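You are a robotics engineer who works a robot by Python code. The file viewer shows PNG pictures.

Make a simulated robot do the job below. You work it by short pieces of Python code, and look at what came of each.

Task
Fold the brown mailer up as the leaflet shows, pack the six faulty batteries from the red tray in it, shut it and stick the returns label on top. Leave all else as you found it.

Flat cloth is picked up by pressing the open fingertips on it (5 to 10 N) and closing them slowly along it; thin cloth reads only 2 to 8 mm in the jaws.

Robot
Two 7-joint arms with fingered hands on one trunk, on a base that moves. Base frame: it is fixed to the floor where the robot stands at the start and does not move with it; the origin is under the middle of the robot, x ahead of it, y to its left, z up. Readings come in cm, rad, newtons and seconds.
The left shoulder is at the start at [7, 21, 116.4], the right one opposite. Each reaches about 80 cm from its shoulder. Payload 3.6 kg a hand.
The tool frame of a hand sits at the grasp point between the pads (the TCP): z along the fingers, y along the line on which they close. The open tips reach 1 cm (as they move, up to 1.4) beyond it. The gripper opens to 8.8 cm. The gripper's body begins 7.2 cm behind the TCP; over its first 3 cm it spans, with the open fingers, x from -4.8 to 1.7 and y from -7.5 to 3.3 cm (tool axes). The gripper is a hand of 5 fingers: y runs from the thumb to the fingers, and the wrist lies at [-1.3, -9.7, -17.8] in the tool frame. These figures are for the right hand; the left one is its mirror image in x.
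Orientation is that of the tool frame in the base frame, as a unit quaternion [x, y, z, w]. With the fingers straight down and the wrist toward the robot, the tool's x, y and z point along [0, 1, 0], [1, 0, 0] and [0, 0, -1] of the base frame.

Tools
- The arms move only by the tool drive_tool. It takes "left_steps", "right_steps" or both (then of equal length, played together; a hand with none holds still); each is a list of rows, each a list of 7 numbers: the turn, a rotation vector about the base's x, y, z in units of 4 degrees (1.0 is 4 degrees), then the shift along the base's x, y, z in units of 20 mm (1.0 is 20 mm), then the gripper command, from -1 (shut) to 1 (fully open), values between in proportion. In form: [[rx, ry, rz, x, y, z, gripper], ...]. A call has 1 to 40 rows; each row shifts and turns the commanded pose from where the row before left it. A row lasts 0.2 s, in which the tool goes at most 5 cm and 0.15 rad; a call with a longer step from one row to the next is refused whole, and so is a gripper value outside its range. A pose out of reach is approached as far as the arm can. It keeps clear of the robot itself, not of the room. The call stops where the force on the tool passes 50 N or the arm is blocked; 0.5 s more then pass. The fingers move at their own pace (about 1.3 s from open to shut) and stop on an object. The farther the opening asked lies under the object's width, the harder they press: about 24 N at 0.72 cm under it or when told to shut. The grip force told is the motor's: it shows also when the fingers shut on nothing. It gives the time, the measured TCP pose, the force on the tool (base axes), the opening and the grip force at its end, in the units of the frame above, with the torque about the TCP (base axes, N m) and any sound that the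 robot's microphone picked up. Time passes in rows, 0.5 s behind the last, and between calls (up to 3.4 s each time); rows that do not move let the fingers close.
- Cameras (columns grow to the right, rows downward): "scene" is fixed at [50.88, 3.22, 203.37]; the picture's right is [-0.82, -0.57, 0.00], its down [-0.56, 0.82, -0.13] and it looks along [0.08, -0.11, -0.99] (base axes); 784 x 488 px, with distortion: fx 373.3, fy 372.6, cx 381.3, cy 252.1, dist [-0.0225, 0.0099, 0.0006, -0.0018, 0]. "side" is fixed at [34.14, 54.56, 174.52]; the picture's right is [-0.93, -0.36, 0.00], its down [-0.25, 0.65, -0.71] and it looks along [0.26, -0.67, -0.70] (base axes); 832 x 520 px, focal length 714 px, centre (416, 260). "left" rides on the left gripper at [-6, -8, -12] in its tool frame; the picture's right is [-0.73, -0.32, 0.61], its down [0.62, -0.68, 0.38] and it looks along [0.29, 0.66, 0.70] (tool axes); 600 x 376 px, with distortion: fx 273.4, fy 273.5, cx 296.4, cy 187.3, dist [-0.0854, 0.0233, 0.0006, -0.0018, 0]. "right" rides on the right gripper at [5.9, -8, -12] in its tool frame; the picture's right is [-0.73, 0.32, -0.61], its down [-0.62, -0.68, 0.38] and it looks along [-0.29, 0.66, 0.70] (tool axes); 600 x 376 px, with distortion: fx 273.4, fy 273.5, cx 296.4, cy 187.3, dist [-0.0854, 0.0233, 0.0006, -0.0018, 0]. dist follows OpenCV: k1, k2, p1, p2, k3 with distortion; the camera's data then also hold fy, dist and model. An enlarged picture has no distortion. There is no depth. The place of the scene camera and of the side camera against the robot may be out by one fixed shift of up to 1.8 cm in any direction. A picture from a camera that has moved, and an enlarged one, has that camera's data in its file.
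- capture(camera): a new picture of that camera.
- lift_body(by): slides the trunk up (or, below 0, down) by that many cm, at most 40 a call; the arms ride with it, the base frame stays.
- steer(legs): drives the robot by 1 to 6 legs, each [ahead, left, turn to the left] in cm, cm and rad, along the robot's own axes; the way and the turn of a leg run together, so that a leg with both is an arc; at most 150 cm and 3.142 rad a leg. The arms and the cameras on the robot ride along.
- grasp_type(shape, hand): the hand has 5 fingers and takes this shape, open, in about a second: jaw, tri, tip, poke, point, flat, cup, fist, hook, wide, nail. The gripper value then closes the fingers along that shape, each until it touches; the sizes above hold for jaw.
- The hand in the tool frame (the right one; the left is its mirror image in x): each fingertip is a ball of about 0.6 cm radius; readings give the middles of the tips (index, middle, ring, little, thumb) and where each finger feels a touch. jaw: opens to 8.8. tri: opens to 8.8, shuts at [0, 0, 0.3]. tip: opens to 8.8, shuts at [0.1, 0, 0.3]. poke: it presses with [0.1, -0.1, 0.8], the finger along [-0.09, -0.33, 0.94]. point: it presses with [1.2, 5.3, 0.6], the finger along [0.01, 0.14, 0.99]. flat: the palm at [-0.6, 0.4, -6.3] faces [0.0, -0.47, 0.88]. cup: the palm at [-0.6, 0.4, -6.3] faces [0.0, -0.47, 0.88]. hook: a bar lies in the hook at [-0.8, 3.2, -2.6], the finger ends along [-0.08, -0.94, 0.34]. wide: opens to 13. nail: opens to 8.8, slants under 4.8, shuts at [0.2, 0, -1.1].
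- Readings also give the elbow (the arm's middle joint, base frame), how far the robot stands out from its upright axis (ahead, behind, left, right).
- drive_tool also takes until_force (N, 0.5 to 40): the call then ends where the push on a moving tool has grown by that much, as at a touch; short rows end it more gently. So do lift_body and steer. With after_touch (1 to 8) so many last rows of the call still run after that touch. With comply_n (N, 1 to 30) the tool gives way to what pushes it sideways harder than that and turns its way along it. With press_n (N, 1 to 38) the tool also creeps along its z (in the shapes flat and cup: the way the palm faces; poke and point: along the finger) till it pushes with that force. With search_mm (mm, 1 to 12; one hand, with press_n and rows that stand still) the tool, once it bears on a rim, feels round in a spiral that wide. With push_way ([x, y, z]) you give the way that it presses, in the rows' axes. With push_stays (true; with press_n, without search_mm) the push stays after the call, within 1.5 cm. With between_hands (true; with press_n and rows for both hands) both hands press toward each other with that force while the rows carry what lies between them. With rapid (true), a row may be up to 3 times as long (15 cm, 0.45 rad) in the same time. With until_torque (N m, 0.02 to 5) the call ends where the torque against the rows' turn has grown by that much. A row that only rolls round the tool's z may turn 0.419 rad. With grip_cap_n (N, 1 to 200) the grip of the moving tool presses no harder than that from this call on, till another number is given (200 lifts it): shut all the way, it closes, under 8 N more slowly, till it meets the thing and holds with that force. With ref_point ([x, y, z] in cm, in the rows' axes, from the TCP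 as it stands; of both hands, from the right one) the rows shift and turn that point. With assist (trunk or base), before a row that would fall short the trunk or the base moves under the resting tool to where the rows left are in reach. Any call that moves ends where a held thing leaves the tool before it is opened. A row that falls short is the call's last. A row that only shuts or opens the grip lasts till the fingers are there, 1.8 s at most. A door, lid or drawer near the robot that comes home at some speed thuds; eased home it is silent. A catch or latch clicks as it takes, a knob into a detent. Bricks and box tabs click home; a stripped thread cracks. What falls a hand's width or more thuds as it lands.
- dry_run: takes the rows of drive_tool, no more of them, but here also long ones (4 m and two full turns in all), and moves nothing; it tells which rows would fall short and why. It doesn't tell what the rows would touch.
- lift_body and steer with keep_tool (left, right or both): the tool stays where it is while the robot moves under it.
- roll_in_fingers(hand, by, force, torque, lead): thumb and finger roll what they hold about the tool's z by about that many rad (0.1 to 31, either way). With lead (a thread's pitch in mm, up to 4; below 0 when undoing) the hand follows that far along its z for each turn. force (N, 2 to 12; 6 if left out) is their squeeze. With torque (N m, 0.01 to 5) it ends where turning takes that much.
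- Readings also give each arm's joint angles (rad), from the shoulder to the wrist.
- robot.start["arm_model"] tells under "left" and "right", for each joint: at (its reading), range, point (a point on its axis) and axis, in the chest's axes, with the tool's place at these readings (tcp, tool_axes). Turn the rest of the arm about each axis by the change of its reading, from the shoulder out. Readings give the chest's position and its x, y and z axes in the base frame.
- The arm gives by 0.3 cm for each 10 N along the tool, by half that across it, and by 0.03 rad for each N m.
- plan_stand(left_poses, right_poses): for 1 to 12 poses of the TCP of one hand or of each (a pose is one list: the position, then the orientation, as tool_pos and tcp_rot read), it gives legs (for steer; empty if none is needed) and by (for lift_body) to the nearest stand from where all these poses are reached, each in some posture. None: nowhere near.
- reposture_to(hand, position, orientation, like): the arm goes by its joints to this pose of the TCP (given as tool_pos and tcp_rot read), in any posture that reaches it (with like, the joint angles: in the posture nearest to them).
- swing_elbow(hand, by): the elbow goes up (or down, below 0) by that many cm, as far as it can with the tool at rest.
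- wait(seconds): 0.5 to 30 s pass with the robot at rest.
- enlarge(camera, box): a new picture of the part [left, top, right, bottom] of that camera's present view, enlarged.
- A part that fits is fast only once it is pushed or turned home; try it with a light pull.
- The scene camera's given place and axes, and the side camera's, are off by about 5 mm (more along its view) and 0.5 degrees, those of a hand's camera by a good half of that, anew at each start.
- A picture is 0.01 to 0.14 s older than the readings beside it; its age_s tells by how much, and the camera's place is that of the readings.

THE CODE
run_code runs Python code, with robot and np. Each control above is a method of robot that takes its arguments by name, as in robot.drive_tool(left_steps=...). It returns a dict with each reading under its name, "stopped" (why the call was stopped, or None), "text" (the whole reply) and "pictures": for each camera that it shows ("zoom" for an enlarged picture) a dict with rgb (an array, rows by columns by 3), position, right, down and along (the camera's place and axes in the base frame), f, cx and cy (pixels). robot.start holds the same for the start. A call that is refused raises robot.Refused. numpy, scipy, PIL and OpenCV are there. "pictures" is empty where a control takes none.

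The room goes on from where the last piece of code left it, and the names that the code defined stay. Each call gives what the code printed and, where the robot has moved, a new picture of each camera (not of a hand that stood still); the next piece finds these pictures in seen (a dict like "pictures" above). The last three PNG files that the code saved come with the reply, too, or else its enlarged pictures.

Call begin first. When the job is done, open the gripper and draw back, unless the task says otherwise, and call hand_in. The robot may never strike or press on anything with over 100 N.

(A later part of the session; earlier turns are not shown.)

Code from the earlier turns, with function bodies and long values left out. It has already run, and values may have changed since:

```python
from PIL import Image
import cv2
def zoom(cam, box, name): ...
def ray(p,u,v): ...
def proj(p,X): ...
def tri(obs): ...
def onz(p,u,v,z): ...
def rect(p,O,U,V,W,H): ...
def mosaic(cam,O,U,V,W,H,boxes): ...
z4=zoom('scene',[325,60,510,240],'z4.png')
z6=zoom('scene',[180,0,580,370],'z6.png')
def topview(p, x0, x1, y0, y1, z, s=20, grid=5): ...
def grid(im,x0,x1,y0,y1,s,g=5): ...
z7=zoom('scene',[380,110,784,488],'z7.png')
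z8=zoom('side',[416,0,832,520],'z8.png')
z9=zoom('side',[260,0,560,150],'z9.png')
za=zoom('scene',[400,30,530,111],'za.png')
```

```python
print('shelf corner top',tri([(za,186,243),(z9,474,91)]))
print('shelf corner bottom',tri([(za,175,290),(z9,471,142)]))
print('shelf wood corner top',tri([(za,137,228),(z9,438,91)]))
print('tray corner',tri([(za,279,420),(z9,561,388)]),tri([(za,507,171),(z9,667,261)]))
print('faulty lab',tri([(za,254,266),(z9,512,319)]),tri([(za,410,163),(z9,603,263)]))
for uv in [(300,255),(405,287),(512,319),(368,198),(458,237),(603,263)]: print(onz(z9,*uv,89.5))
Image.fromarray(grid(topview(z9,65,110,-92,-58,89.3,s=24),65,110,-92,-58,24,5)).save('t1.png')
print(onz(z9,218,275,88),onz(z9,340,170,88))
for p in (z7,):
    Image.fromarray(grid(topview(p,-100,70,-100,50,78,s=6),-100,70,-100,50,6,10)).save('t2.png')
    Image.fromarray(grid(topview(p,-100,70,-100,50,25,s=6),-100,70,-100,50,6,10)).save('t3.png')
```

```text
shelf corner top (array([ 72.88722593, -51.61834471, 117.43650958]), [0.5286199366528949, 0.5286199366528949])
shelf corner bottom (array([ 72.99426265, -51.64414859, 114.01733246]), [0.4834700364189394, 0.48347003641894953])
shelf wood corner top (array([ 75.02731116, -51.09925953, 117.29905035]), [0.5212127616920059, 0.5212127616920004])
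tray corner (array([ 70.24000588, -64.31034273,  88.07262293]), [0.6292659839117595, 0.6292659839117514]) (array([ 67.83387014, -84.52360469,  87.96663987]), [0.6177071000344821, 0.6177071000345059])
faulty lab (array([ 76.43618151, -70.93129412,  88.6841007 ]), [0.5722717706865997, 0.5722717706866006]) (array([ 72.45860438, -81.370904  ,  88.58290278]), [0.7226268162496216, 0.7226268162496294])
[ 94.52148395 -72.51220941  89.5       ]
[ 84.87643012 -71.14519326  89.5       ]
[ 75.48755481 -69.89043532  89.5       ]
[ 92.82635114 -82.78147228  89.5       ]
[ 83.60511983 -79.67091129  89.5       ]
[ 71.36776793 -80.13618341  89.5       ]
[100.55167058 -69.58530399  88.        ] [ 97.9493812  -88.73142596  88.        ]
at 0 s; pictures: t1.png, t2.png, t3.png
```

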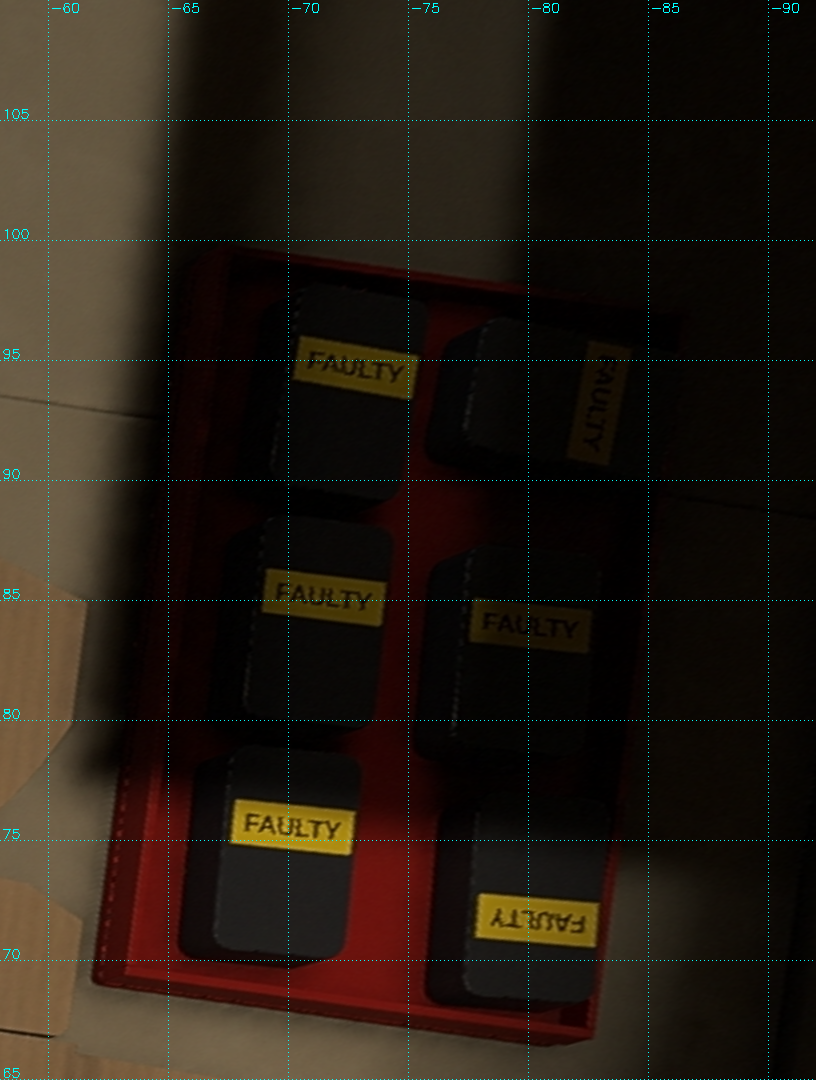

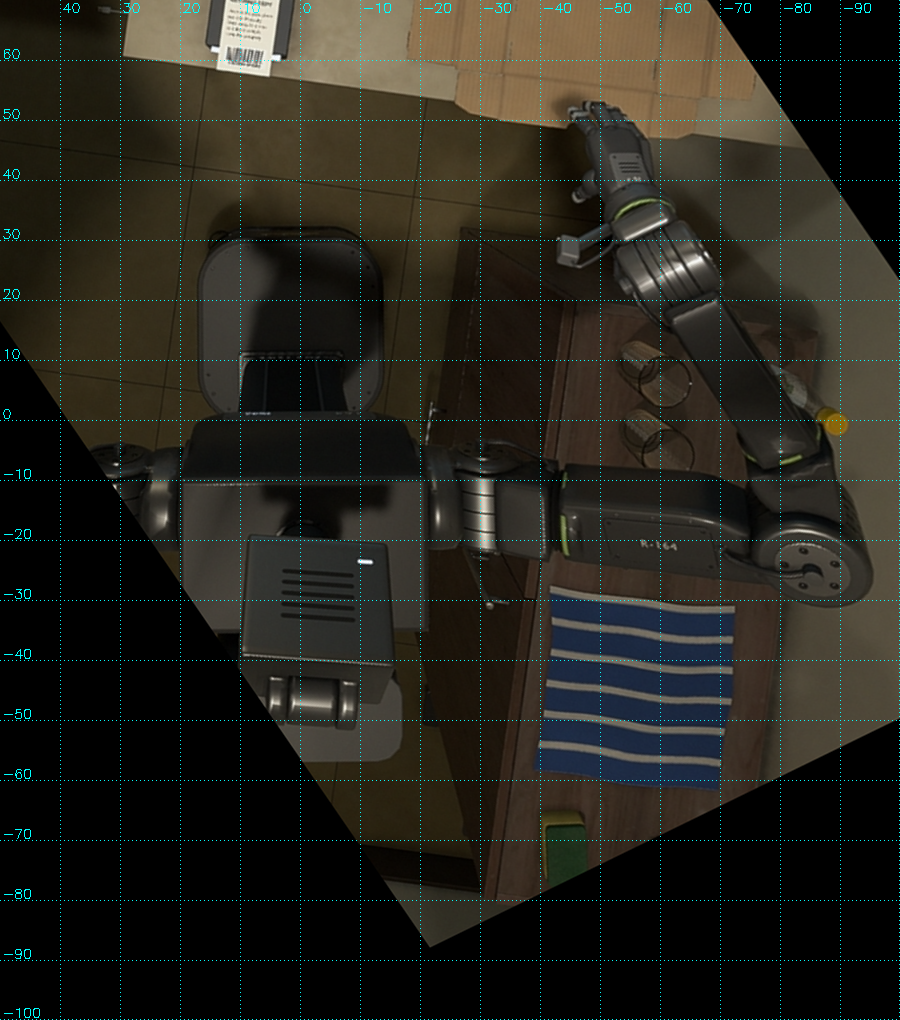

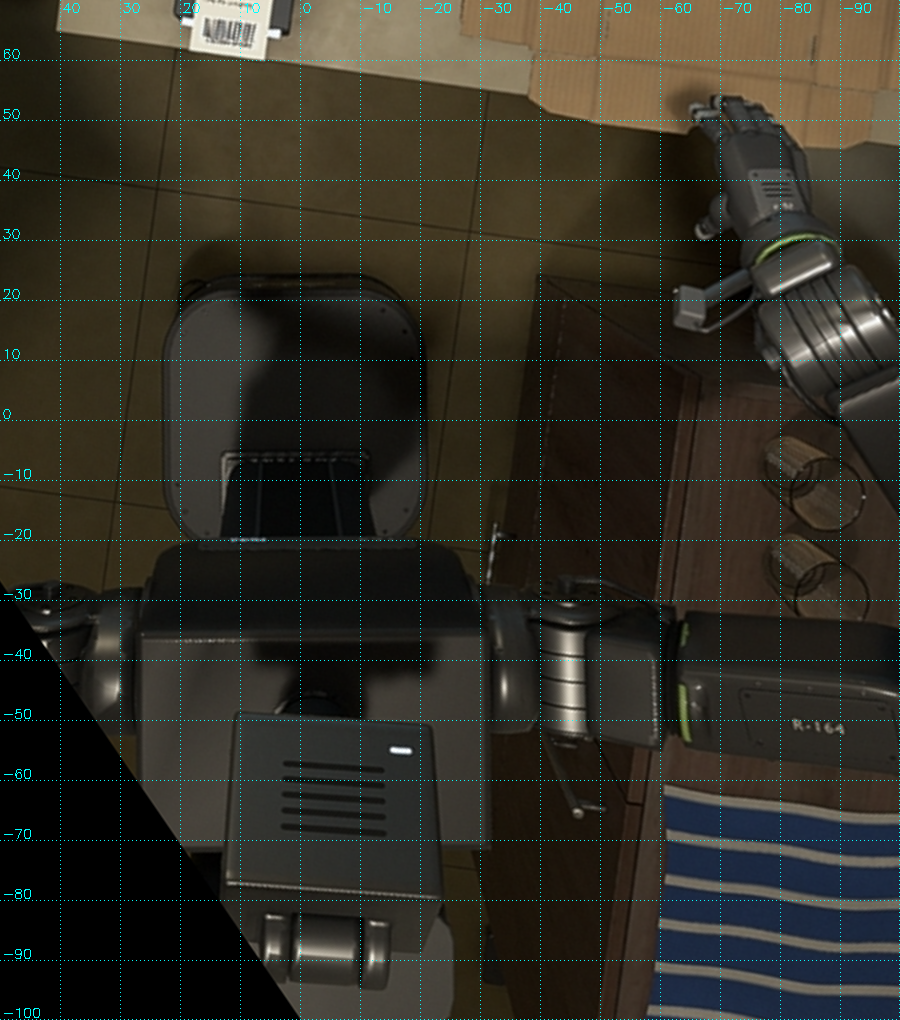

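```python
import time
from scipy.spatial.transform import Rotation as Rot, Slerp
A=-0.132
RT=Rot.from_rotvec([0,0,A]).as_matrix()   # table -> base
def T2B(p): return RT@np.asarray(p,float)
def B2T(p): return RT.T@np.asarray(p,float)
S={'r':robot.start}
GR={'left':1.0,'right':1.0}
def upd(r):
    S['r']=r; return r
def pose(h):
    r=S['r']; return B2T(r[h+'_tool_pos']), RT.T@Rot.from_quat(r[h+'_tcp_rot']).as_matrix()
def force(h): return B2T(S['r'][h+'_wrist_force'])
def tips(h):
    p,R=pose(h); return p+np.array(S['r'][h+'_fingertips'])@R.T
def unit(v): v=np.asarray(v,float); return v/np.linalg.norm(v)
def frame(z,y):
    z=unit(z); y=np.asarray(y,float); y=unit(y-z*(y@z)); return np.stack([np.cross(y,z),y,z],1)
def rot(ax,deg): return Rot.from_rotvec(unit(ax)*np.radians(deg)).as_matrix()
def mkrows(p0,R0,wps,g0,step=2.0,astep=0.12,n=None):
    # wps: list of (p,R,g) in table frame
    rows=[]
    for i,(p,R,g) in enumerate(wps):
        p=p0 if p is None else np.asarray(p,float); R=R0 if R is None else R; g=g0 if g is None else g
        rv=Rot.from_matrix(R@R0.T).as_rotvec()
        k=max(1,int(np.ceil(max(np.linalg.norm(p-p0)/step,np.linalg.norm(rv)/astep)-1e-6))) if n is None else n[i]
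        for j in range(k):
            rows.append(list(T2B(rv/k)/np.radians(4))+list(T2B((p-p0)/k)/2)+[float(g)])
        p0,R0,g0=p,R,g
    return rows
def rep(h):
    r=S['r'];p,R=pose(h)
    print(h,'p',p.round(2),'z',R[:,2].round(2),'y',R[:,1].round(2),'F',force(h).round(1),'gap',r[h+'_finger_gap'],'gf',r[h+'_grip_force'],'q',np.round(r[h+'_joint angles'],2))
KNOWN=set(robot.start.keys())
def extra(r):
    if r.get('stopped'): print('STOPPED:',r['stopped'])
    for k in r:
        if k not in KNOWN: print('  ',k,':',r[k])
def path(h,wps,step=2.0,astep=0.12,quiet=False,**kw):
    p0,R0=pose(h)
    rows=mkrows(p0,R0,wps,GR[h],step,astep)
    for i in range(0,len(rows),40):
        ch=rows[i:i+40]
        r=upd(robot.drive_tool(**{h+'_steps':ch},**kw)); GR[h]=ch[-1][6]; extra(r)
        if r['stopped']: break
    if not quiet: rep(h)
    return r
def go(h,p=None,R=None,g=None,**kw): return path(h,[(p,R,g)],**kw)
def dry(h,wps,step=2.0):
    p0,R0=pose(h); rows=mkrows(p0,R0,wps,GR[h],100,1.0)
    print(robot.dry_run(**{h+'_steps':rows})['text'])
Rdown=frame([0,0,-1],[1,0,0])
r=go('right',B2T([33,-27,118]))
r=go('left',B2T([33,27,118]))
print(r['text'])
```

```text
   right joints allow a turn about the tool's z of : [1.047, -0.698]
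right p [ 36.34 -22.59 118.  ] z [-0. -0. -1.] y [ 0.99  0.13 -0.  ] F [-0.  -1.3 -0.4] gap 8.76 gf 0.2 q [ 0.55  2.1   0.13  2.43 -1.19  1.19 -2.3 ]
   left joints allow a turn about the tool's z of : [1.745, -0.873]
left p [ 29.05  30.85 118.02] z [-0. -0. -1.] y [ 0.99  0.13 -0.  ] F [0.7 0.5 0.2] gap 8.79 gf 0.2 q [ 0.55  2.13  0.13  2.44  1.96 -1.16  0.85]
clock: 6.7
left_tool_pos: [32.86, 26.76, 118.02]
left_tcp_rot: [0.707, 0.707, -0.001, 0.0]
left_wrist_force: [0.8, 0.4, 0.2]
left_wrist_torque: [0.0, -0.03, -0.03]
left_finger_gap: 8.79
left_grip_force: 0.2
left_shape: jaw
left_fingertips: [[-0.51, 4.95, 0.22], [0.88, 5.06, 0.37], [2.28, 4.92, 0.04], [3.56, 4.81, -1.53], [0.03, -5.06, 0.14]]
left_joint angles: [0.545, 2.131, 0.131, 2.436, 1.963, -1.164, 0.85]
left_elbow: [1.04, 46.84, 132.04]
right_tool_pos: [32.78, -27.25, 118.04]
right_tcp_rot: [0.707, 0.707, 0.0, 0.0]
right_wrist_force: [0.5, 0.7, -0.2]
right_wrist_torque: [-0.03, 0.02, 0.0]
right_finger_gap: 8.76
right_grip_force: 0.1
right_shape: jaw
right_fingertips: [[0.55, 4.97, 0.19], [-0.86, 4.97, 0.3], [-2.33, 4.96, 0.09], [-3.57, 4.79, -1.54], [-0.02, -4.99, 0.02]]
right_joint angles: [0.553, 2.101, 0.133, 2.431, -1.189, 1.194, -2.295]
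right_elbow: [0.89, -47.52, 131.3]
left joints allow a turn about the tool's z of: [1.745, -0.873]
trunk travel left (down, up): [-70.0, 24.0]
robot x, y, heading: [0.08, -0.23, 0.001]
stands out: [39.3, 26.7, 54.6, 55.1]
chest position: [0.09, 0.05, 116.42]
chest axes: [[1.0, 0.0, -0.0007], [0.0, 1.0, 0.0], [0.0007, 0.0, 1.0]]
at 7 s; pictures: scene, right, left, side
```

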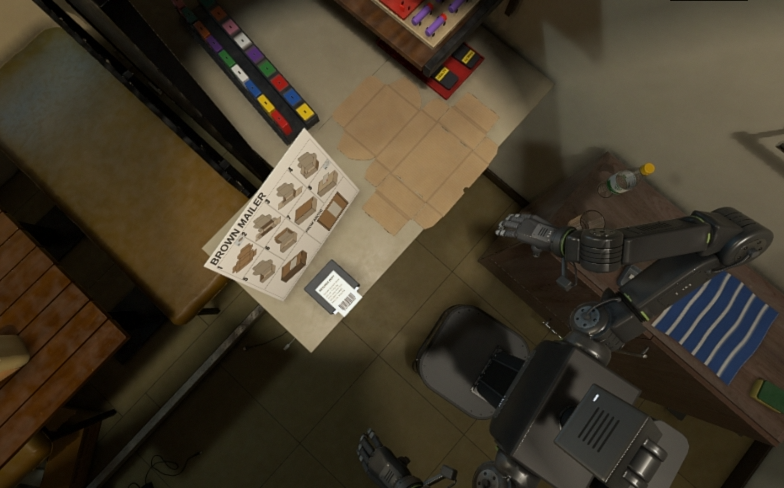

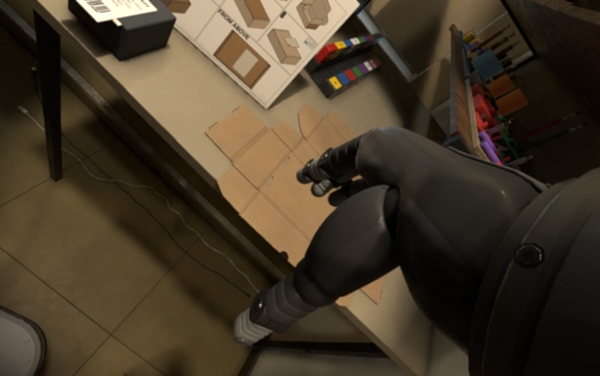

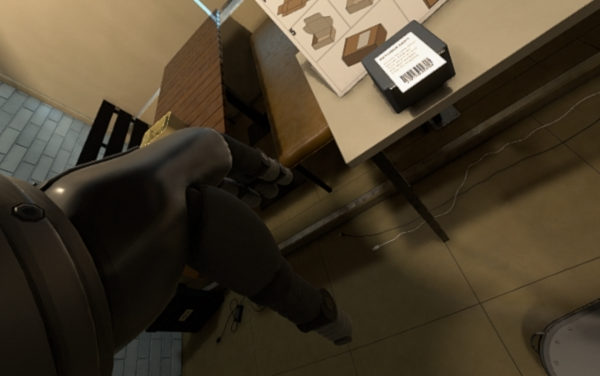

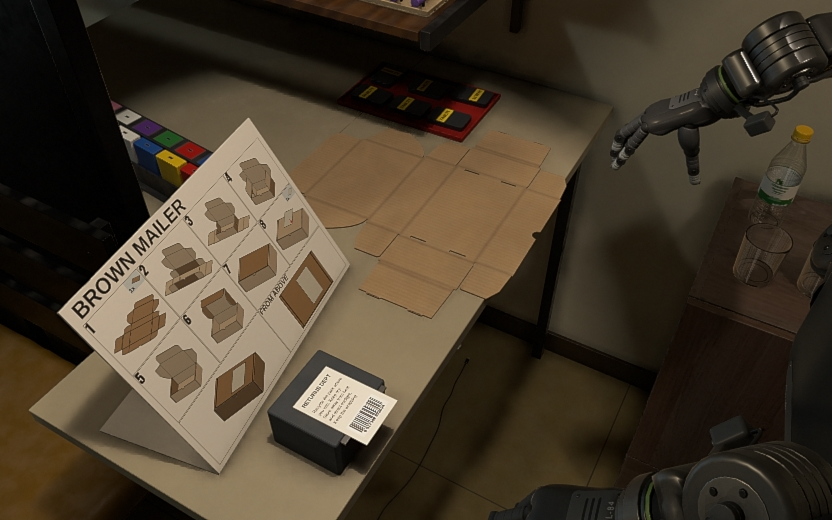

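```python
def zoom_at(cam,Xt,half):
    p=robot.start['pictures'][cam]
    q=proj(p,T2B(Xt)); d=np.linalg.norm(T2B(Xt)-p['position'])
    hp=half*p['f']/((T2B(Xt)-p['position'])@p['along'])
    H,W=p['rgb'].shape[:2]
    b=[max(0,q[0]-hp*1.6),max(0,q[1]-hp),min(W,q[0]+hp*1.6),min(H,q[1]+hp)]
    return robot.enlarge(camera=cam,box=[int(round(x)) for x in b])['pictures']['zoom']
def bright(im,g=0.7): return (255*(im/255.)**g).astype(np.uint8)
camT=B2T(robot.start['pictures']['side']['position'])
P=np.array([42,-18,125.])
xd=unit(camT-P)
yy=np.array([1,0,0.]); yy=unit(yy-xd*(yy@xd)); R=np.stack([xd,yy,np.cross(xd,yy)],1)
print(R)
go('right',P,R)
def handview(h,cam='side',s=22):
    p,R=pose(h)
    z=zoom_at(cam,p+R@[0,-2,-7],17)
    O=T2B(p+R@[0,-16,-20]);U=T2B(R@[0,28,0]);V=T2B(R@[0,0,24])
    im,_=rect(z,O,U,V,28*s,24*s); im=bright(im,0.6)
    for y in range(-16,12,2):
        im[::4,(y+16)*s]=(0,255,255); cv2.putText(im,str(y),((y+16)*s+2,12),0,0.4,(255,255,0),1)
    for zz in range(-20,4,2):
        im[(zz+20)*s,::4]=(0,255,255); cv2.putText(im,str(zz),(2,(zz+20)*s-2),0,0.4,(255,255,0),1)
    return im
def shape(h,s):
    r=upd(robot.grasp_type(shape=s,hand=h)); GR[h]=1.0; extra(r); return r
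def grip(h,g,n=1,**kw):
    r=upd(robot.drive_tool(**{h+'_steps':[[0,0,0,0,0,0,g]]*n},**kw)); GR[h]=g; extra(r); return r
ims=[]
for s_,g in [('jaw',1),('jaw',-1),('point',1),('poke',1),('nail',0),('nail',-1),('flat',1),('hook',1),('tip',-1)]:
    if S['r']['right_shape']!=s_: shape('right',s_)
    if g!=1: grip('right',g)
    im=handview('right'); cv2.putText(im,s_+str(g),(300,50),0,1,(255,255,255),2); ims.append(im)
    print(s_,g,S['r']['right_fingertips'],S['r']['right_finger_gap'])
Image.fromarray(np.vstack([np.hstack(ims[i:i+3]) for i in (0,3,6)])).save('h.png')
```

```text
[[-0.16585964  0.98614937  0.        ]
 [ 0.82809428  0.13927648  0.5430119 ]
 [ 0.53549084  0.09006376 -0.839725  ]]
   right joints allow a turn about the tool's z of : [1.396, -0.524]
right p [ 41.95 -17.92 125.  ] z [-0.    0.54 -0.84] y [0.99 0.14 0.09] F [ 1.2  0.5 -0.7] gap 8.76 gf 0.0 q [ 0.36  1.94  0.26  2.16 -0.99  0.96 -2.28]
jaw 1 [[0.55, 4.97, 0.19], [-0.86, 4.97, 0.3], [-2.33, 4.96, 0.09], [-3.57, 4.79, -1.54], [-0.02, -4.99, 0.02]] 8.76
   left_mean force : [-0.03, 0.06, 0.13]
   right_mean force : [-0.08, 0.02, 0.02]
   right joints allow a turn about the tool's z of : [1.396, -0.524]
jaw -1 [[0.33, 0.24, 0.46], [-0.98, 0.06, 0.3], [-2.35, 0.31, 0.02], [-3.57, 0.33, -0.99], [-0.1, -0.19, 0.06]] 0.0
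point 1 [[1.26, 5.63, -0.21], [-0.88, -0.77, -4.43], [-2.06, -0.76, -4.87], [-3.07, -0.89, -5.22], [1.46, 2.78, -2.29]] 0.0
poke 1 [[0.11, 0.41, 0.43], [-0.83, -0.17, -3.69], [-2.09, -0.56, -4.17], [-3.33, -0.78, -4.51], [0.98, 0.04, -3.22]] 0.0
   left_mean force : [0.06, 0.18, -0.12]
   right_mean force : [-0.08, 0.18, 0.04]
   right joints allow a turn about the tool's z of : [1.396, -0.524]
nail 0 [[0.08, 2.68, -1.17], [-0.75, -0.32, -3.96], [-2.14, -0.59, -4.57], [-2.95, -0.69, -5.2], [0.06, -2.9, -1.13]] 4.26
   left_mean force : [-0.07, -0.09, -0.25]
   right_mean force : [0.06, 0.02, 0.0]
   right joints allow a turn about the tool's z of : [1.396, -0.524]
nail -1 [[0.42, 0.46, -0.97], [-0.71, -0.34, -3.91], [-2.14, -0.59, -4.57], [-2.95, -0.69, -5.2], [0.17, -0.42, -1.15]] 0.02
flat 1 [[0.92, 7.85, -1.81], [-0.88, 8.57, -1.29], [-2.64, 7.43, -1.31], [-4.51, 5.77, -2.44], [3.68, 4.63, -3.89]] 8.06
hook 1 [[0.65, 2.86, -1.37], [-0.81, 3.28, -0.9], [-2.44, 3.07, -1.14], [-3.86, 2.14, -2.4], [3.98, 4.22, -3.48]] 4.01
   left_mean force : [-0.12, -0.06, 0.18]
   right_mean force : [0.18, 0.03, -0.17]
   right joints allow a turn about the tool's z of : [1.396, -0.524]
tip -1 [[0.14, 0.08, 0.34], [-0.83, -0.32, -3.95], [-2.13, -0.61, -4.77], [-3.07, -0.52, -5.28], [-0.08, -0.58, 0.33]] 0.0
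at 27 s; pictures: scene, right, side, h.png
```

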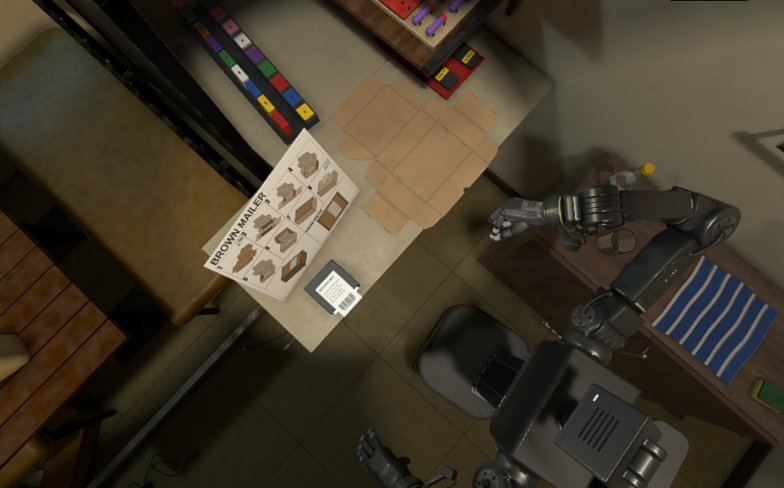

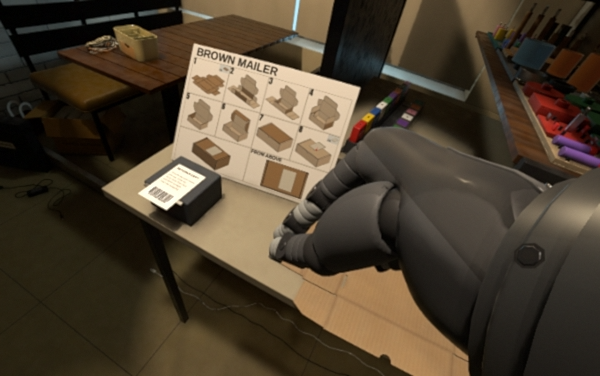

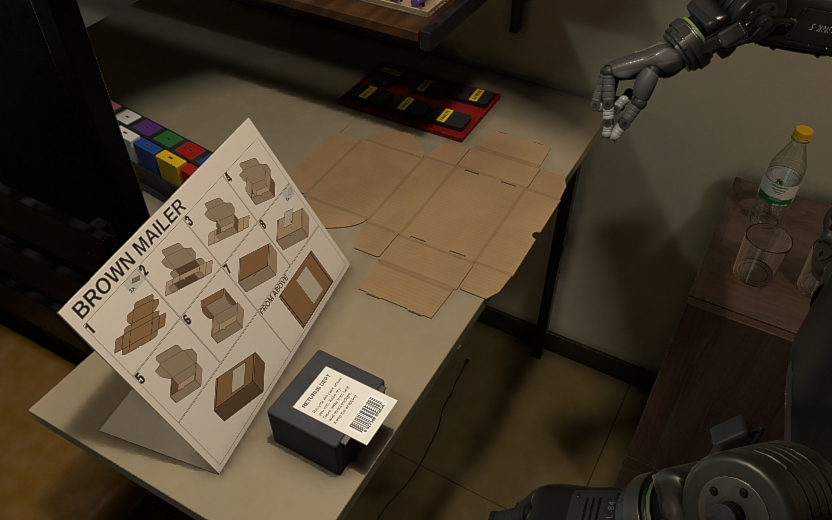

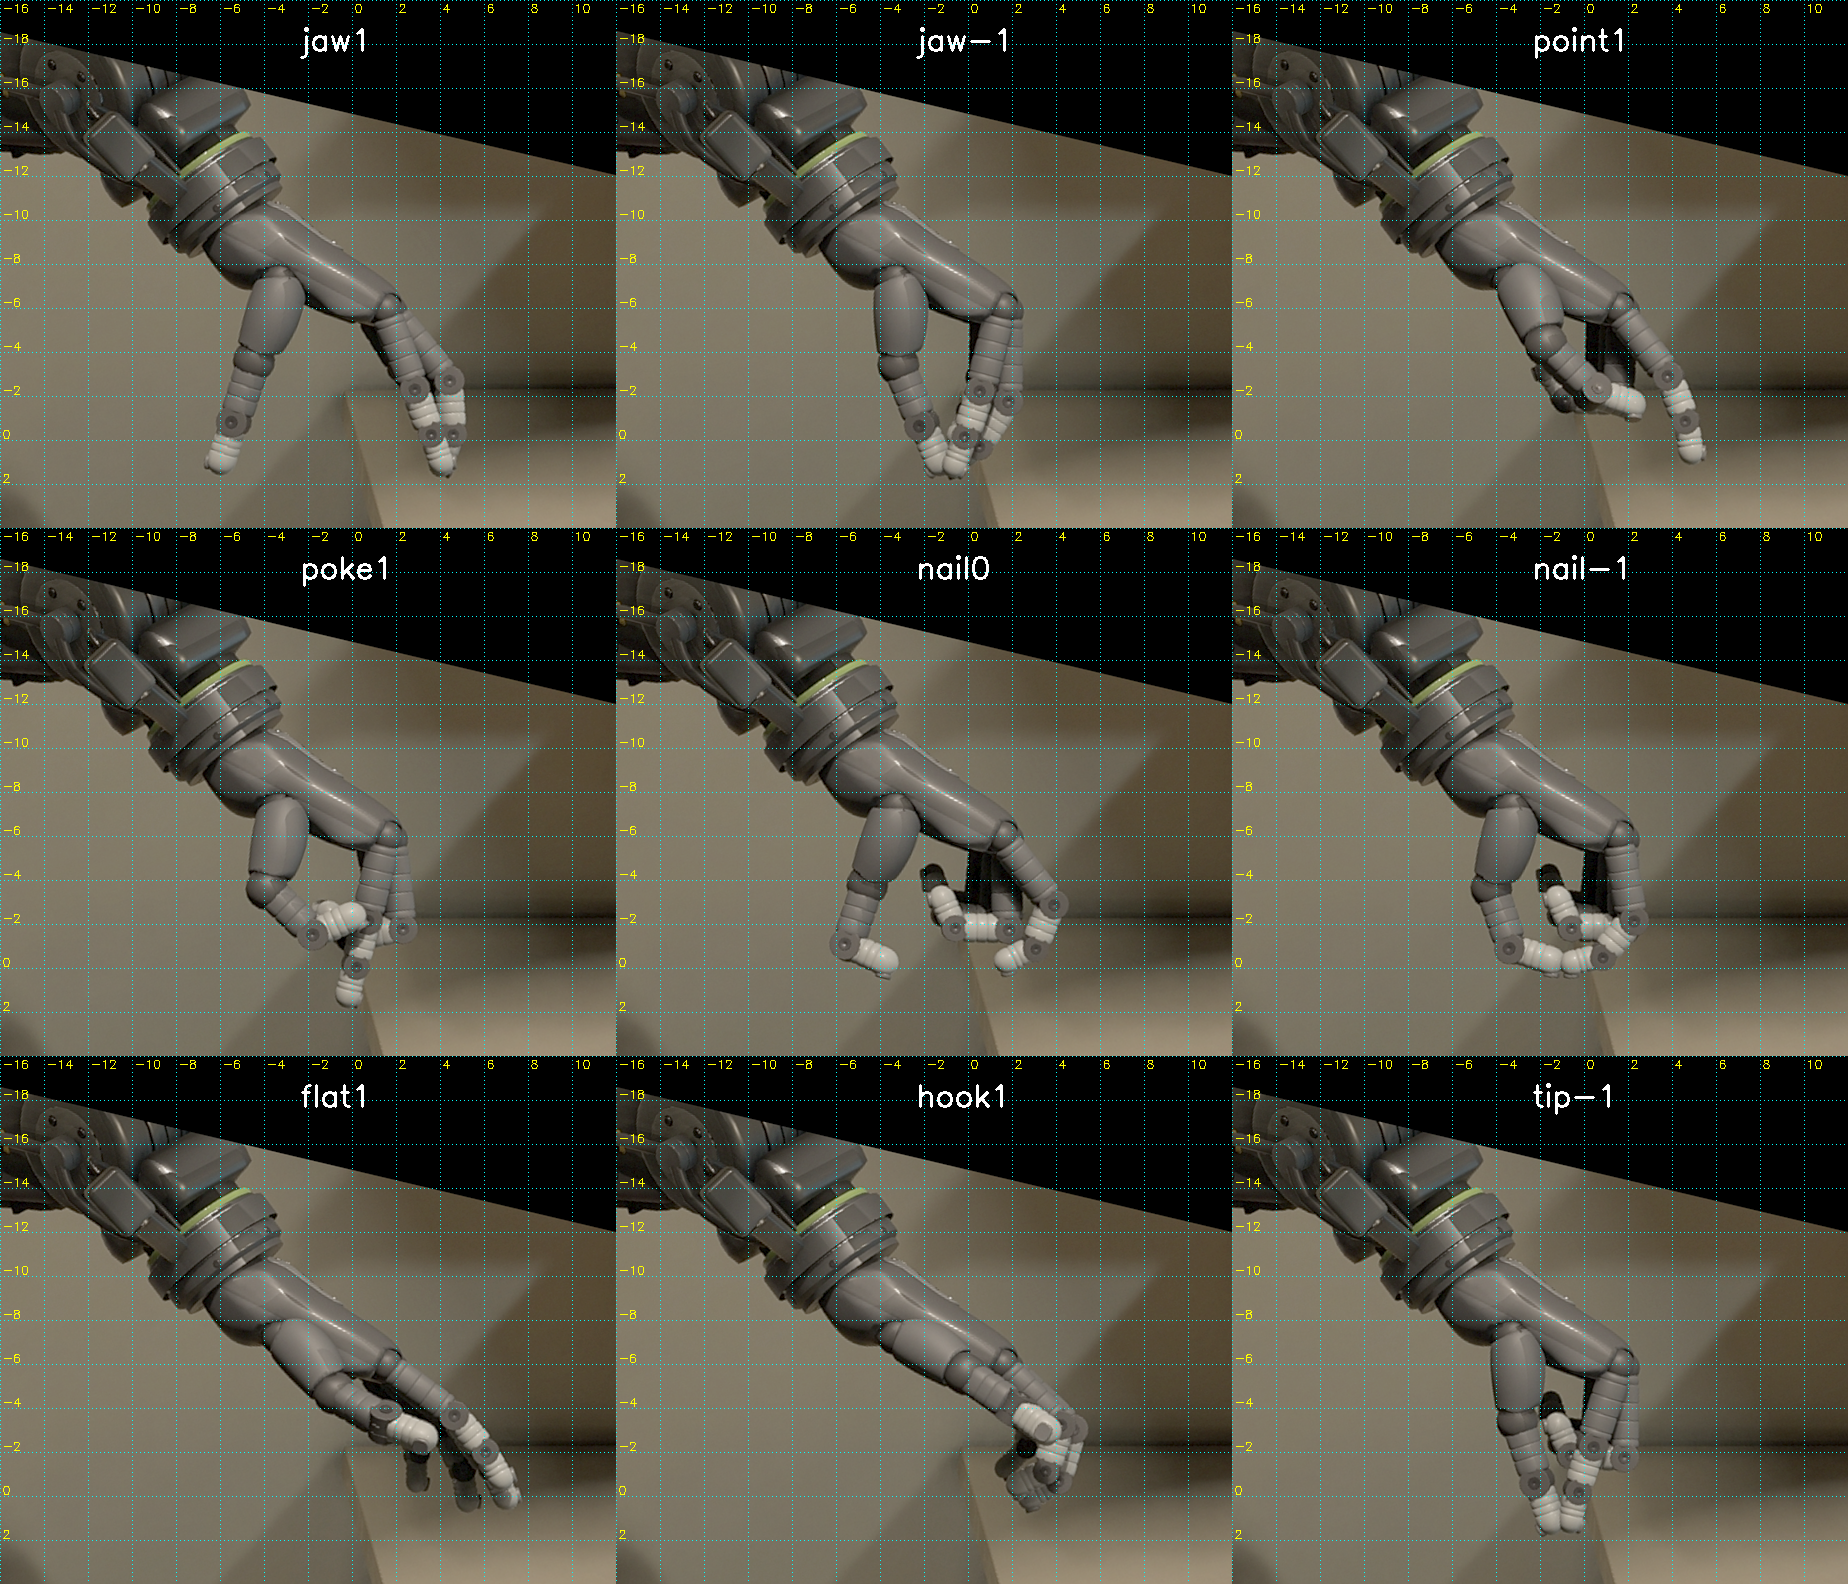

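```python
shape('right','jaw')
go('right',[36,-22,120],Rdown)
go('left',[33,22,120],Rdown)
r=upd(robot.steer(legs=[[0,0,-0.133],[20,-13,0]])); extra(r)
print(r['text'])
print(B2T(r['robot x, y, heading'][:2]+[0]))
```

```text
right joints allow a turn about the tool's z of : [0.698, -0.698]
right p [ 35.99 -22.13 119.91] z [-0.  0. -1.] y [ 1.  0. -0.] F [-0.4 -1.   0.3] gap 8.19 gf 0.0 q [ 0.49  2.22  0.22  2.4  -1.13  1.19 -2.18]
   left joints allow a turn about the tool's z of : [1.745, -0.698]
left p [ 32.79  22.16 119.87] z [ 0.  0. -1.] y [ 1. -0.  0.] F [-0.7 -0.8  0.1] gap 8.79 gf 0.1 q [ 0.14  2.36  0.56  2.35  2.08 -0.99  0.94]
clock: 35.7
left_tool_pos: [55.65, -3.16, 119.77]
left_tcp_rot: [0.793, 0.609, 0.001, -0.001]
left_wrist_force: [-0.3, -0.1, 0.8]
left_wrist_torque: [0.02, -0.01, 0.0]
left_finger_gap: 8.79
left_grip_force: 0.0
left_shape: jaw
left_fingertips: [[-0.51, 4.95, 0.22], [0.88, 5.06, 0.37], [2.28, 4.92, 0.04], [3.56, 4.81, -1.53], [0.03, -5.06, 0.14]]
left_joint angles: [0.143, 2.358, 0.557, 2.347, 2.077, -0.986, 0.935]
left_elbow: [29.46, 24.81, 139.48]
right_tool_pos: [47.28, -46.4, 119.92]
right_tcp_rot: [0.792, 0.61, -0.001, -0.001]
right_wrist_force: [-0.2, 0.6, -0.1]
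right_wrist_torque: [-0.01, 0.05, 0.01]
right_finger_gap: 8.19
right_grip_force: 0.0
right_shape: jaw
right_fingertips: [[0.54, 4.57, 0.25], [-0.91, 4.98, 0.31], [-2.25, 5.04, -0.02], [-3.62, 4.81, -1.65], [0.03, -4.95, 0.05]]
right_joint angles: [0.489, 2.229, 0.229, 2.396, -1.129, 1.192, -2.175]
right_elbow: [12.61, -60.2, 134.74]
trunk travel left (down, up): [-70.0, 24.0]
robot x, y, heading: [17.85, -15.48, -0.131]
stands out: [42.2, 26.7, 49.0, 52.8]
chest position: [18.08, -15.76, 116.57]
chest axes: [[0.9916, -0.1293, -0.0019], [0.1293, 0.9916, 0.0008], [0.0018, -0.0011, 1.0]]
[ 19.73214772 -12.99597039   0.        ]
at 36 s; pictures: scene, right, left, side
```

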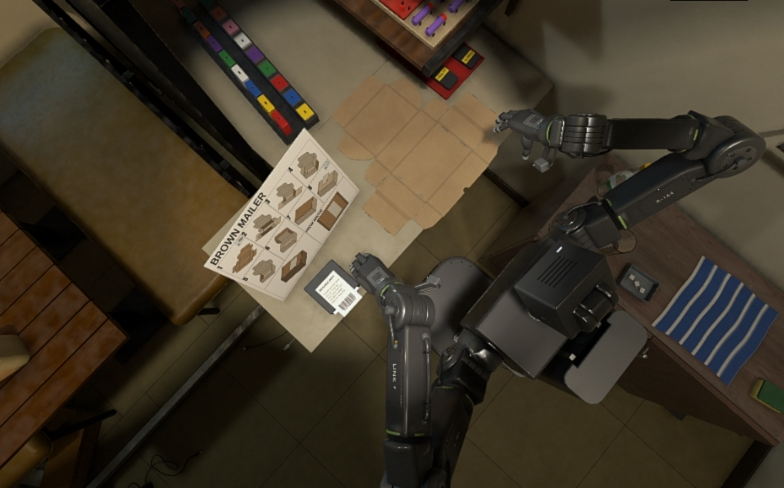

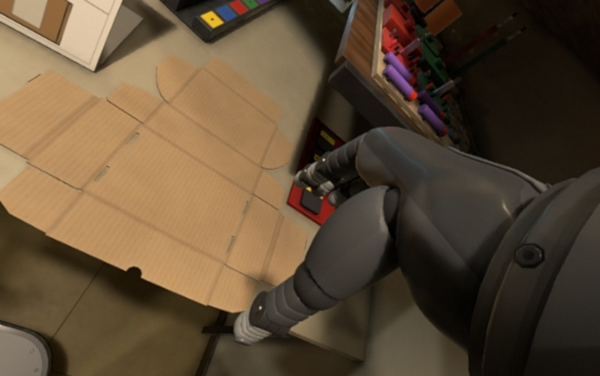

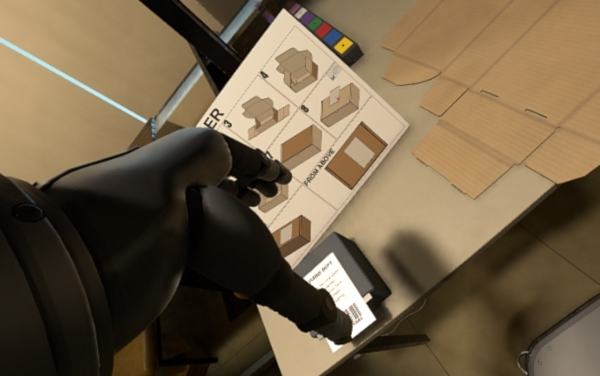

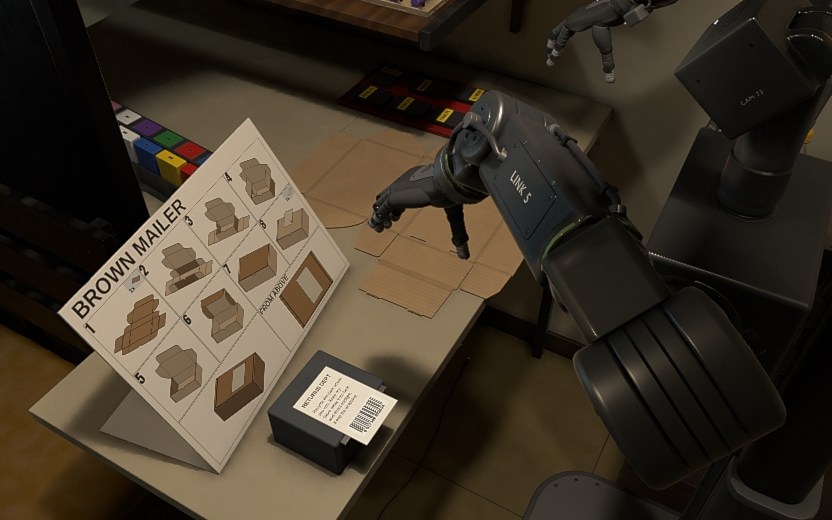

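```python
def extra(r):
    if r.get('stopped'): print('STOPPED:',r['stopped'])
    for k in r:
        if k not in KNOWN and 'allow a turn' not in k and 'mean force' not in k: print('  ',k,':',r[k])
go('left',[50,22,112],Rdown)
shape('right','point')
Rp=frame([0.5,0.25,-0.85],[1,0.2,0])
CAL=[]
tiles=[]
for tp in [(58,-45,93),(58,-20,93),(80,-25,93),(72,-45,93),(62,-30,110)]:
    P=np.array(tp)-Rp@np.array([1.26,5.63,-0.21])
    go('right',P,Rp,step=3)
    t=tips('right')[0]
    zs=[zoom_at(c,t,5) for c in ('scene','side')]
    CAL.append((t,zs))
    row=[]
    for z in zs:
        im=bright(z['rgb']).copy(); q=proj(z,T2B(t)); 
        c=np.round(q).astype(int); 
        crop=cv2.getRectSubPix(im,(121,121),(float(c[0]),float(c[1]))); crop=cv2.resize(crop,None,fx=3,fy=3,interpolation=cv2.INTER_CUBIC)
        for k in range(1,363,30): crop[k,::5]=(0,255,255); crop[::5,k]=(0,255,255)
        cv2.circle(crop,(181,181),3,(255,0,0),-1); row.append(crop)
        print(q, z['f'], z['f']*0.6/((T2B(t)-z['position'])@z['along']))
    tiles.append(np.vstack(row))
Image.fromarray(np.hstack(tiles)).save('c.png')
```

```text
left p [ 49.64  22.17 111.95] z [ 0.   -0.01 -1.  ] y [ 1. -0.  0.] F [ 0.1 -0.7  0. ] gap 8.79 gf 0.1 q [ 1.1   2.22 -0.67  2.5   1.86 -1.05  0.49]
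   right hand out of reach, approached as far as the arm can : row 2 (row 2: joint 4 at its end (1 is at the shoulder); short by 2.3 cm and 0.052 rad)
right p [ 52.98 -40.35 116.63] z [ 0.05  0.02 -1.  ] y [ 0.99 -0.1   0.05] F [ 1.1  0.4 -0.7] gap 0.0 gf 0.1 q [ 0.6   2.12  0.06  2.51 -1.29  1.14 -2.13]
[382.94194391 249.60341246] 4346.9 28.552782164391658
[415.47404057 258.48198054] 5826.8 31.01595235628419
   right hand out of reach, approached as far as the arm can : row 1 (row 1: joint 4 at its end (1 is at the shoulder); short by 2.8 cm and 0.052 rad)
right p [ 53.01 -40.34 116.61] z [ 0.05  0.02 -1.  ] y [ 0.99 -0.1   0.05] F [0.2 0.  0.6] gap 0.0 gf 0.1 q [ 0.59  2.12  0.06  2.51 -1.3   1.14 -2.13]
[381.45456284 249.28086266] 4346.9 28.54587542891644
[417.86821986 259.11258791] 5884.5 31.317058603956287
   right hand out of reach, approached as far as the arm can : row 1 (row 1: joint 4 at its end (1 is at the shoulder); short by 2.6 cm and 0.035 rad)
right p [ 53.3  -40.32 116.47] z [ 0.06  0.03 -1.  ] y [ 0.99 -0.1   0.05] F [-0.2 -0.   0.8] gap 0.0 gf 0.1 q [ 0.58  2.12  0.06  2.51 -1.31  1.13 -2.12]
[380.32868248 255.87201582] 4346.9 28.50319647427449
[419.10467443 261.4628868 ] 5884.5 31.27225143710245
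   right hand out of reach, approached as far as the arm can : row 1 (row 1: joint 4 at its end (1 is at the shoulder); short by 2.5 cm and 0.052 rad)
right p [ 53.43 -40.42 116.29] z [ 0.06  0.03 -1.  ] y [ 0.99 -0.09  0.05] F [-0.6  0.3 -0.2] gap 0.0 gf 0.1 q [ 0.58  2.11  0.05  2.51 -1.32  1.12 -2.13]
[386.50342162 253.27870059] 4355.7 28.499853265630207
[412.97749686 258.45225361] 5884.5 31.21377398336558
   right hand out of reach, approached as far as the arm can : row 1 (row 1: joint 4 at its end (1 is at the shoulder); short by 2.7 cm and 0.105 rad)
right p [ 53.53 -40.3  116.13] z [ 0.06  0.03 -1.  ] y [ 0.99 -0.09  0.06] F [ 0.2 -0.2  0.2] gap 0.0 gf 0.1 q [ 0.58  2.11  0.05  2.51 -1.33  1.12 -2.12]
[377.26971665 251.76738527] 4442.9 29.034444179565114
[413.48801992 257.73193863] 5884.5 31.2046633363122
at 44 s; pictures: scene, right, left, side, c.png
```

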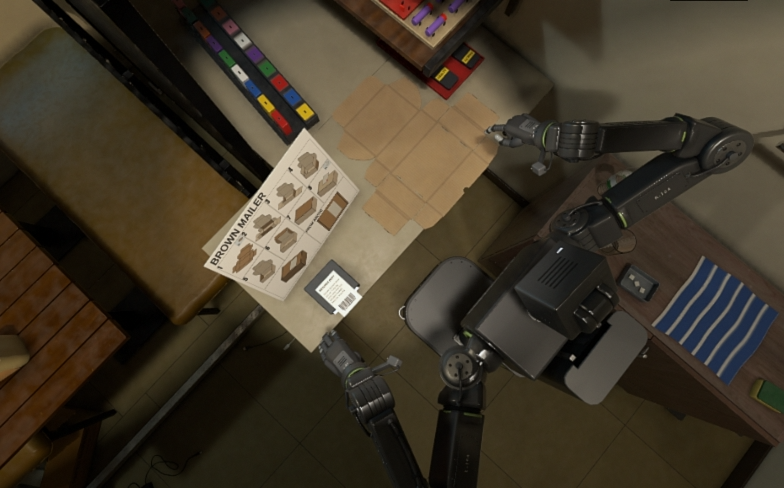

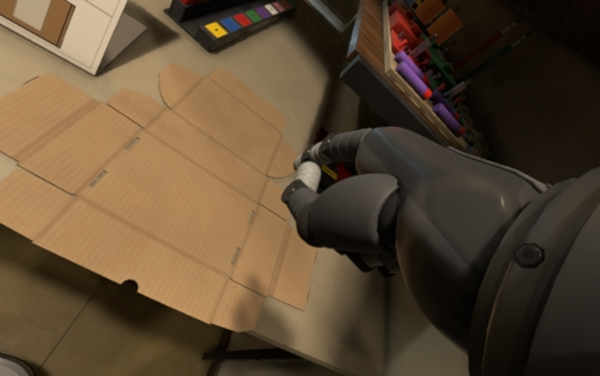

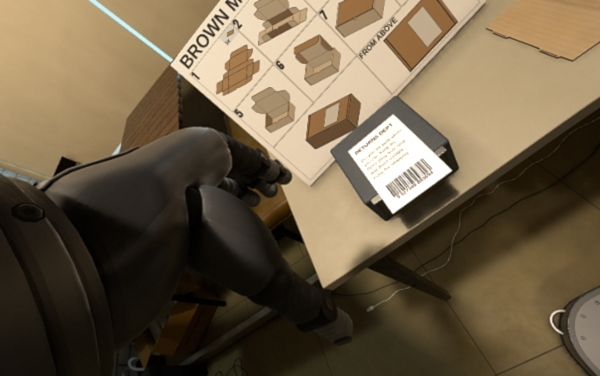

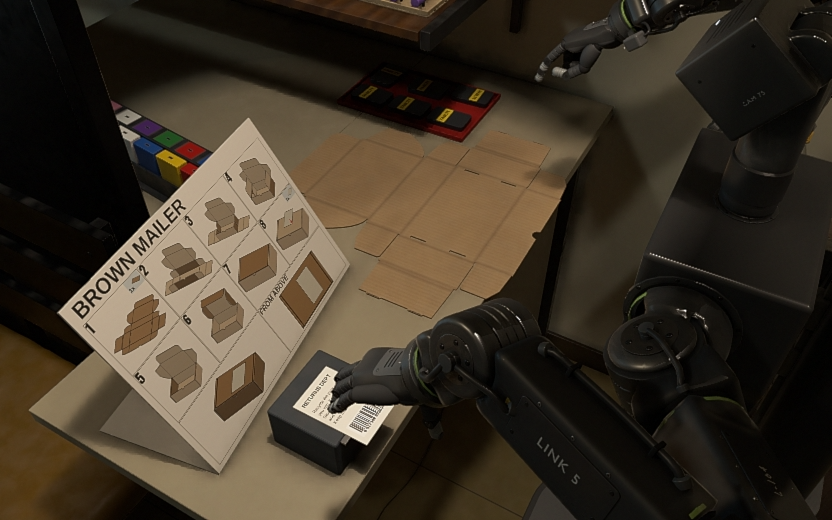

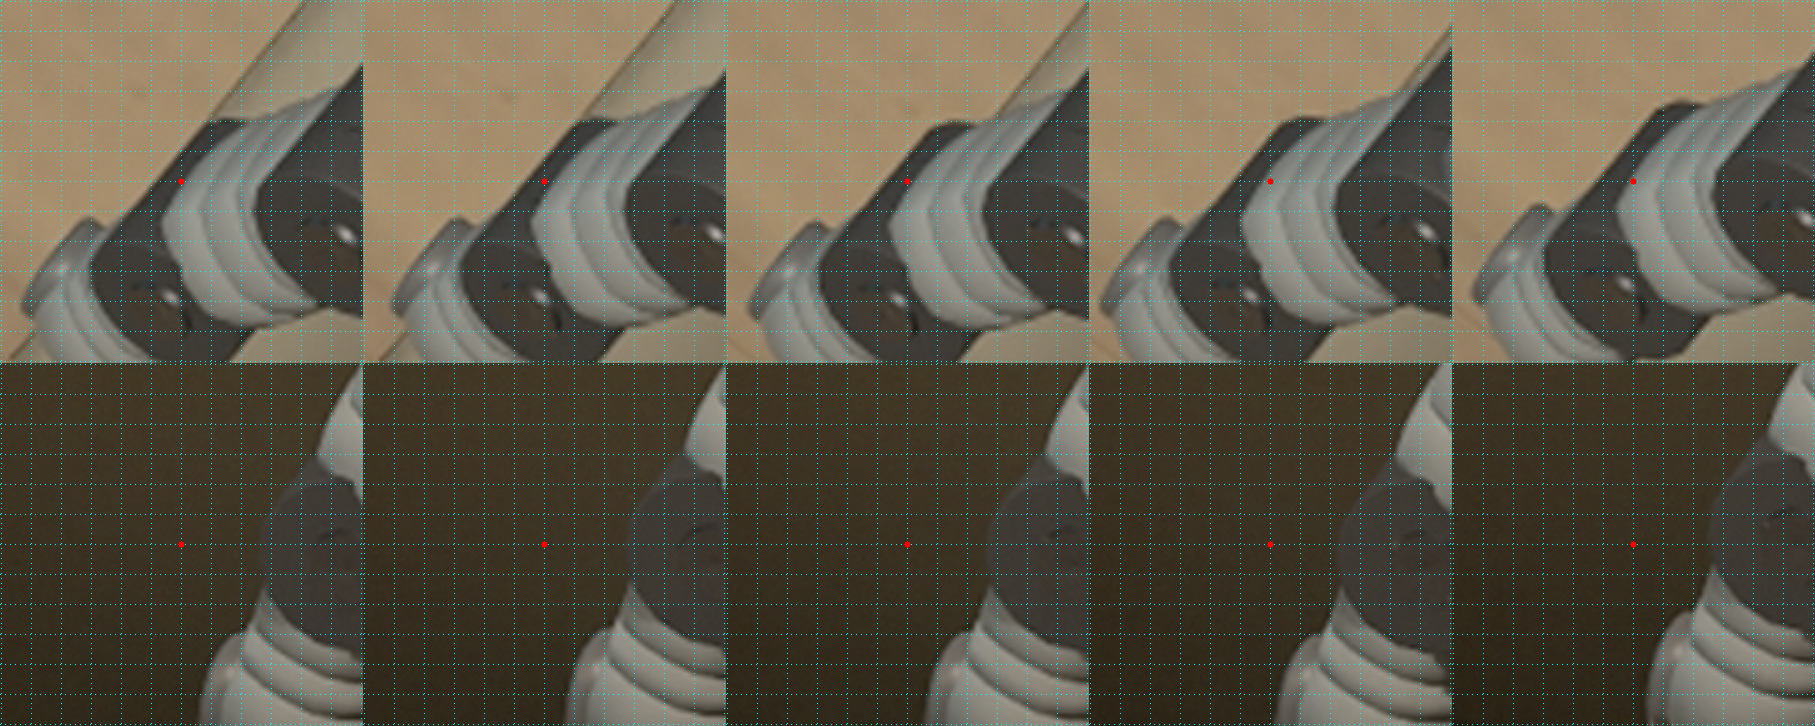

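```python
from scipy.optimize import least_squares
AM=robot.start['arm_model']
def chest():
    r=S['r']; return B2T(r['chest position']), RT.T@np.array(r['chest axes']).T
def fk(h,q,ch=None,full=False):
    m=AM[h]; R=np.eye(3); t=np.zeros(3); pts=[]
    for i in range(7):
        a=np.array(m['axis'][i]); p=np.array(m['point'][i]); pts.append(R@p+t)
        Ri=Rot.from_rotvec(a*(q[i]-m['at'][i])).as_matrix()
        t=t+R@(p-Ri@p); R=R@Ri
    P=R@np.array(m['tcp'])+t; Rt=R@np.array(m['tool_axes']).T
    cp,cR=chest() if ch is None else ch
    if full: return cp+cR@P,cR@Rt,cp+np.array(pts)@cR.T
    return cp+cR@P,cR@Rt
print(fk('right',S['r']['right_joint angles'],full=True),pose('right'))
print(B2T(S['r']['right_elbow']))
def ik(h,P,R,q0=None,ch=None,w=0.02,wm=0.6):
    rg=np.array(AM[h]['range']); q0=np.array(S['r'][h+'_joint angles'] if q0 is None else q0)
    q0=np.clip(q0,rg[:,0]+1e-3,rg[:,1]-1e-3)
    def f(q):
        p,Rr=fk(h,q,ch)
        marg=np.maximum(0,0.3-np.minimum(q-rg[:,0],rg[:,1]-q))
        return np.r_[(p-P),20*Rot.from_matrix(Rr@R.T).as_rotvec(),w*(q-q0),wm*marg]
    s=least_squares(f,q0,bounds=(rg[:,0],rg[:,1]),max_nfev=60)
    e=np.linalg.norm(s.fun[:6]); q=s.x
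    return q,e,np.minimum(q-rg[:,0],rg[:,1]-q)
def chk(h,P,R,ch=None,q0=None):
    q,e,m=ik(h,np.asarray(P,float),R,q0,ch)
    pts=fk(h,q,ch,True)[2]
    print(h,'err %.2f'%e,'minmarg %.2f j%d'%(m.min(),m.argmin()+1),'q',q.round(2),'elb',pts[3].round(0),'wr',pts[5].round(0))
    return q
class Short(Exception): pass
def path(h,wps,step=2.0,astep=0.12,quiet=False,**kw):
    p0,R0=pose(h)
    rows=mkrows(p0,R0,wps,GR[h],step,astep)
    for i in range(0,len(rows),40):
        ch=rows[i:i+40]
        r=upd(robot.drive_tool(**{h+'_steps':ch},**kw)); GR[h]=ch[-1][6]; extra(r)
        if any('out of reach' in k for k in r) or (r['stopped'] and not any(k.startswith('until') for k in kw)):
            rep(h); raise Short(str(r['stopped']))
        if r['stopped']: break
    if not quiet: rep(h)
    return r
def lift(by,**kw):
    r=upd(robot.lift_body(by=by,**kw)); extra(r); print('chest',chest()[0].round(1)); return r
ch=(np.array([20,-13,132.]),np.eye(3))
for tp in [(58,-45,93),(58,-20,93),(80,-25,93),(72,-45,93),(62,-30,110)]:
    chk('right',np.array(tp)-Rp@np.array([1.26,5.63,-0.21]),Rp,ch)
```

```text
(array([ 53.34732862, -40.31196518, 116.28859048]), array([[ 0.08773535,  0.99402041,  0.06496721],
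       [ 0.99537721, -0.09003005,  0.03329421],
       [ 0.03900417,  0.06182452, -0.99732738]]), array([[ 26.66244514, -27.43892381, 116.429386  ],
       [ 26.6775067 , -34.23886994, 116.42978756],
       [ 24.11683345, -42.15191759, 120.36855735],
       [ 20.50313695, -60.529176  , 131.26329559],
       [ 28.50179737, -55.33824102, 133.37146577],
       [ 42.4588286 , -41.28831113, 133.37660216],
       [ 46.03357744, -41.43467587, 129.20478239]])) (array([ 53.52920179, -40.29518899, 116.13      ]), array([[ 0.08650451,  0.99417022,  0.06436257],
       [ 0.99562871, -0.08855378,  0.02969359],
       [ 0.03522003,  0.06151259, -0.99748471]]))
[ 20.89146946 -60.47643346 131.26      ]
right err 0.00 minmarg 0.21 j7 q [-0.85  0.82  0.08  1.92 -2.64 -0.18 -2.79] elb [ 13. -57. 116.] wr [ 37. -53.  99.]
right err 3.88 minmarg 0.00 j5 q [-0.62  0.31 -0.27  2.08 -2.86  0.19 -3.  ] elb [ 12. -43. 106.] wr [ 38. -32.  99.]
right err 0.35 minmarg 0.00 j7 q [ 0.03  0.23 -0.26  1.59 -2.86  0.36 -3.  ] elb [ 31. -40. 102.] wr [ 59. -33.  99.]
right err 0.00 minmarg 0.28 j7 q [-0.23  0.9  -0.28  1.65 -2.58 -0.03 -2.72] elb [ 25. -58. 112.] wr [ 51. -53.  99.]
right err 2.22 minmarg 0.00 j4 q [-0.56  0.48  0.06  2.51 -2.77  0.64 -2.84] elb [ 15. -48. 107.] wr [ 42. -39. 114.]
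at 44 s; pictures: none, as the robot has not moved
```

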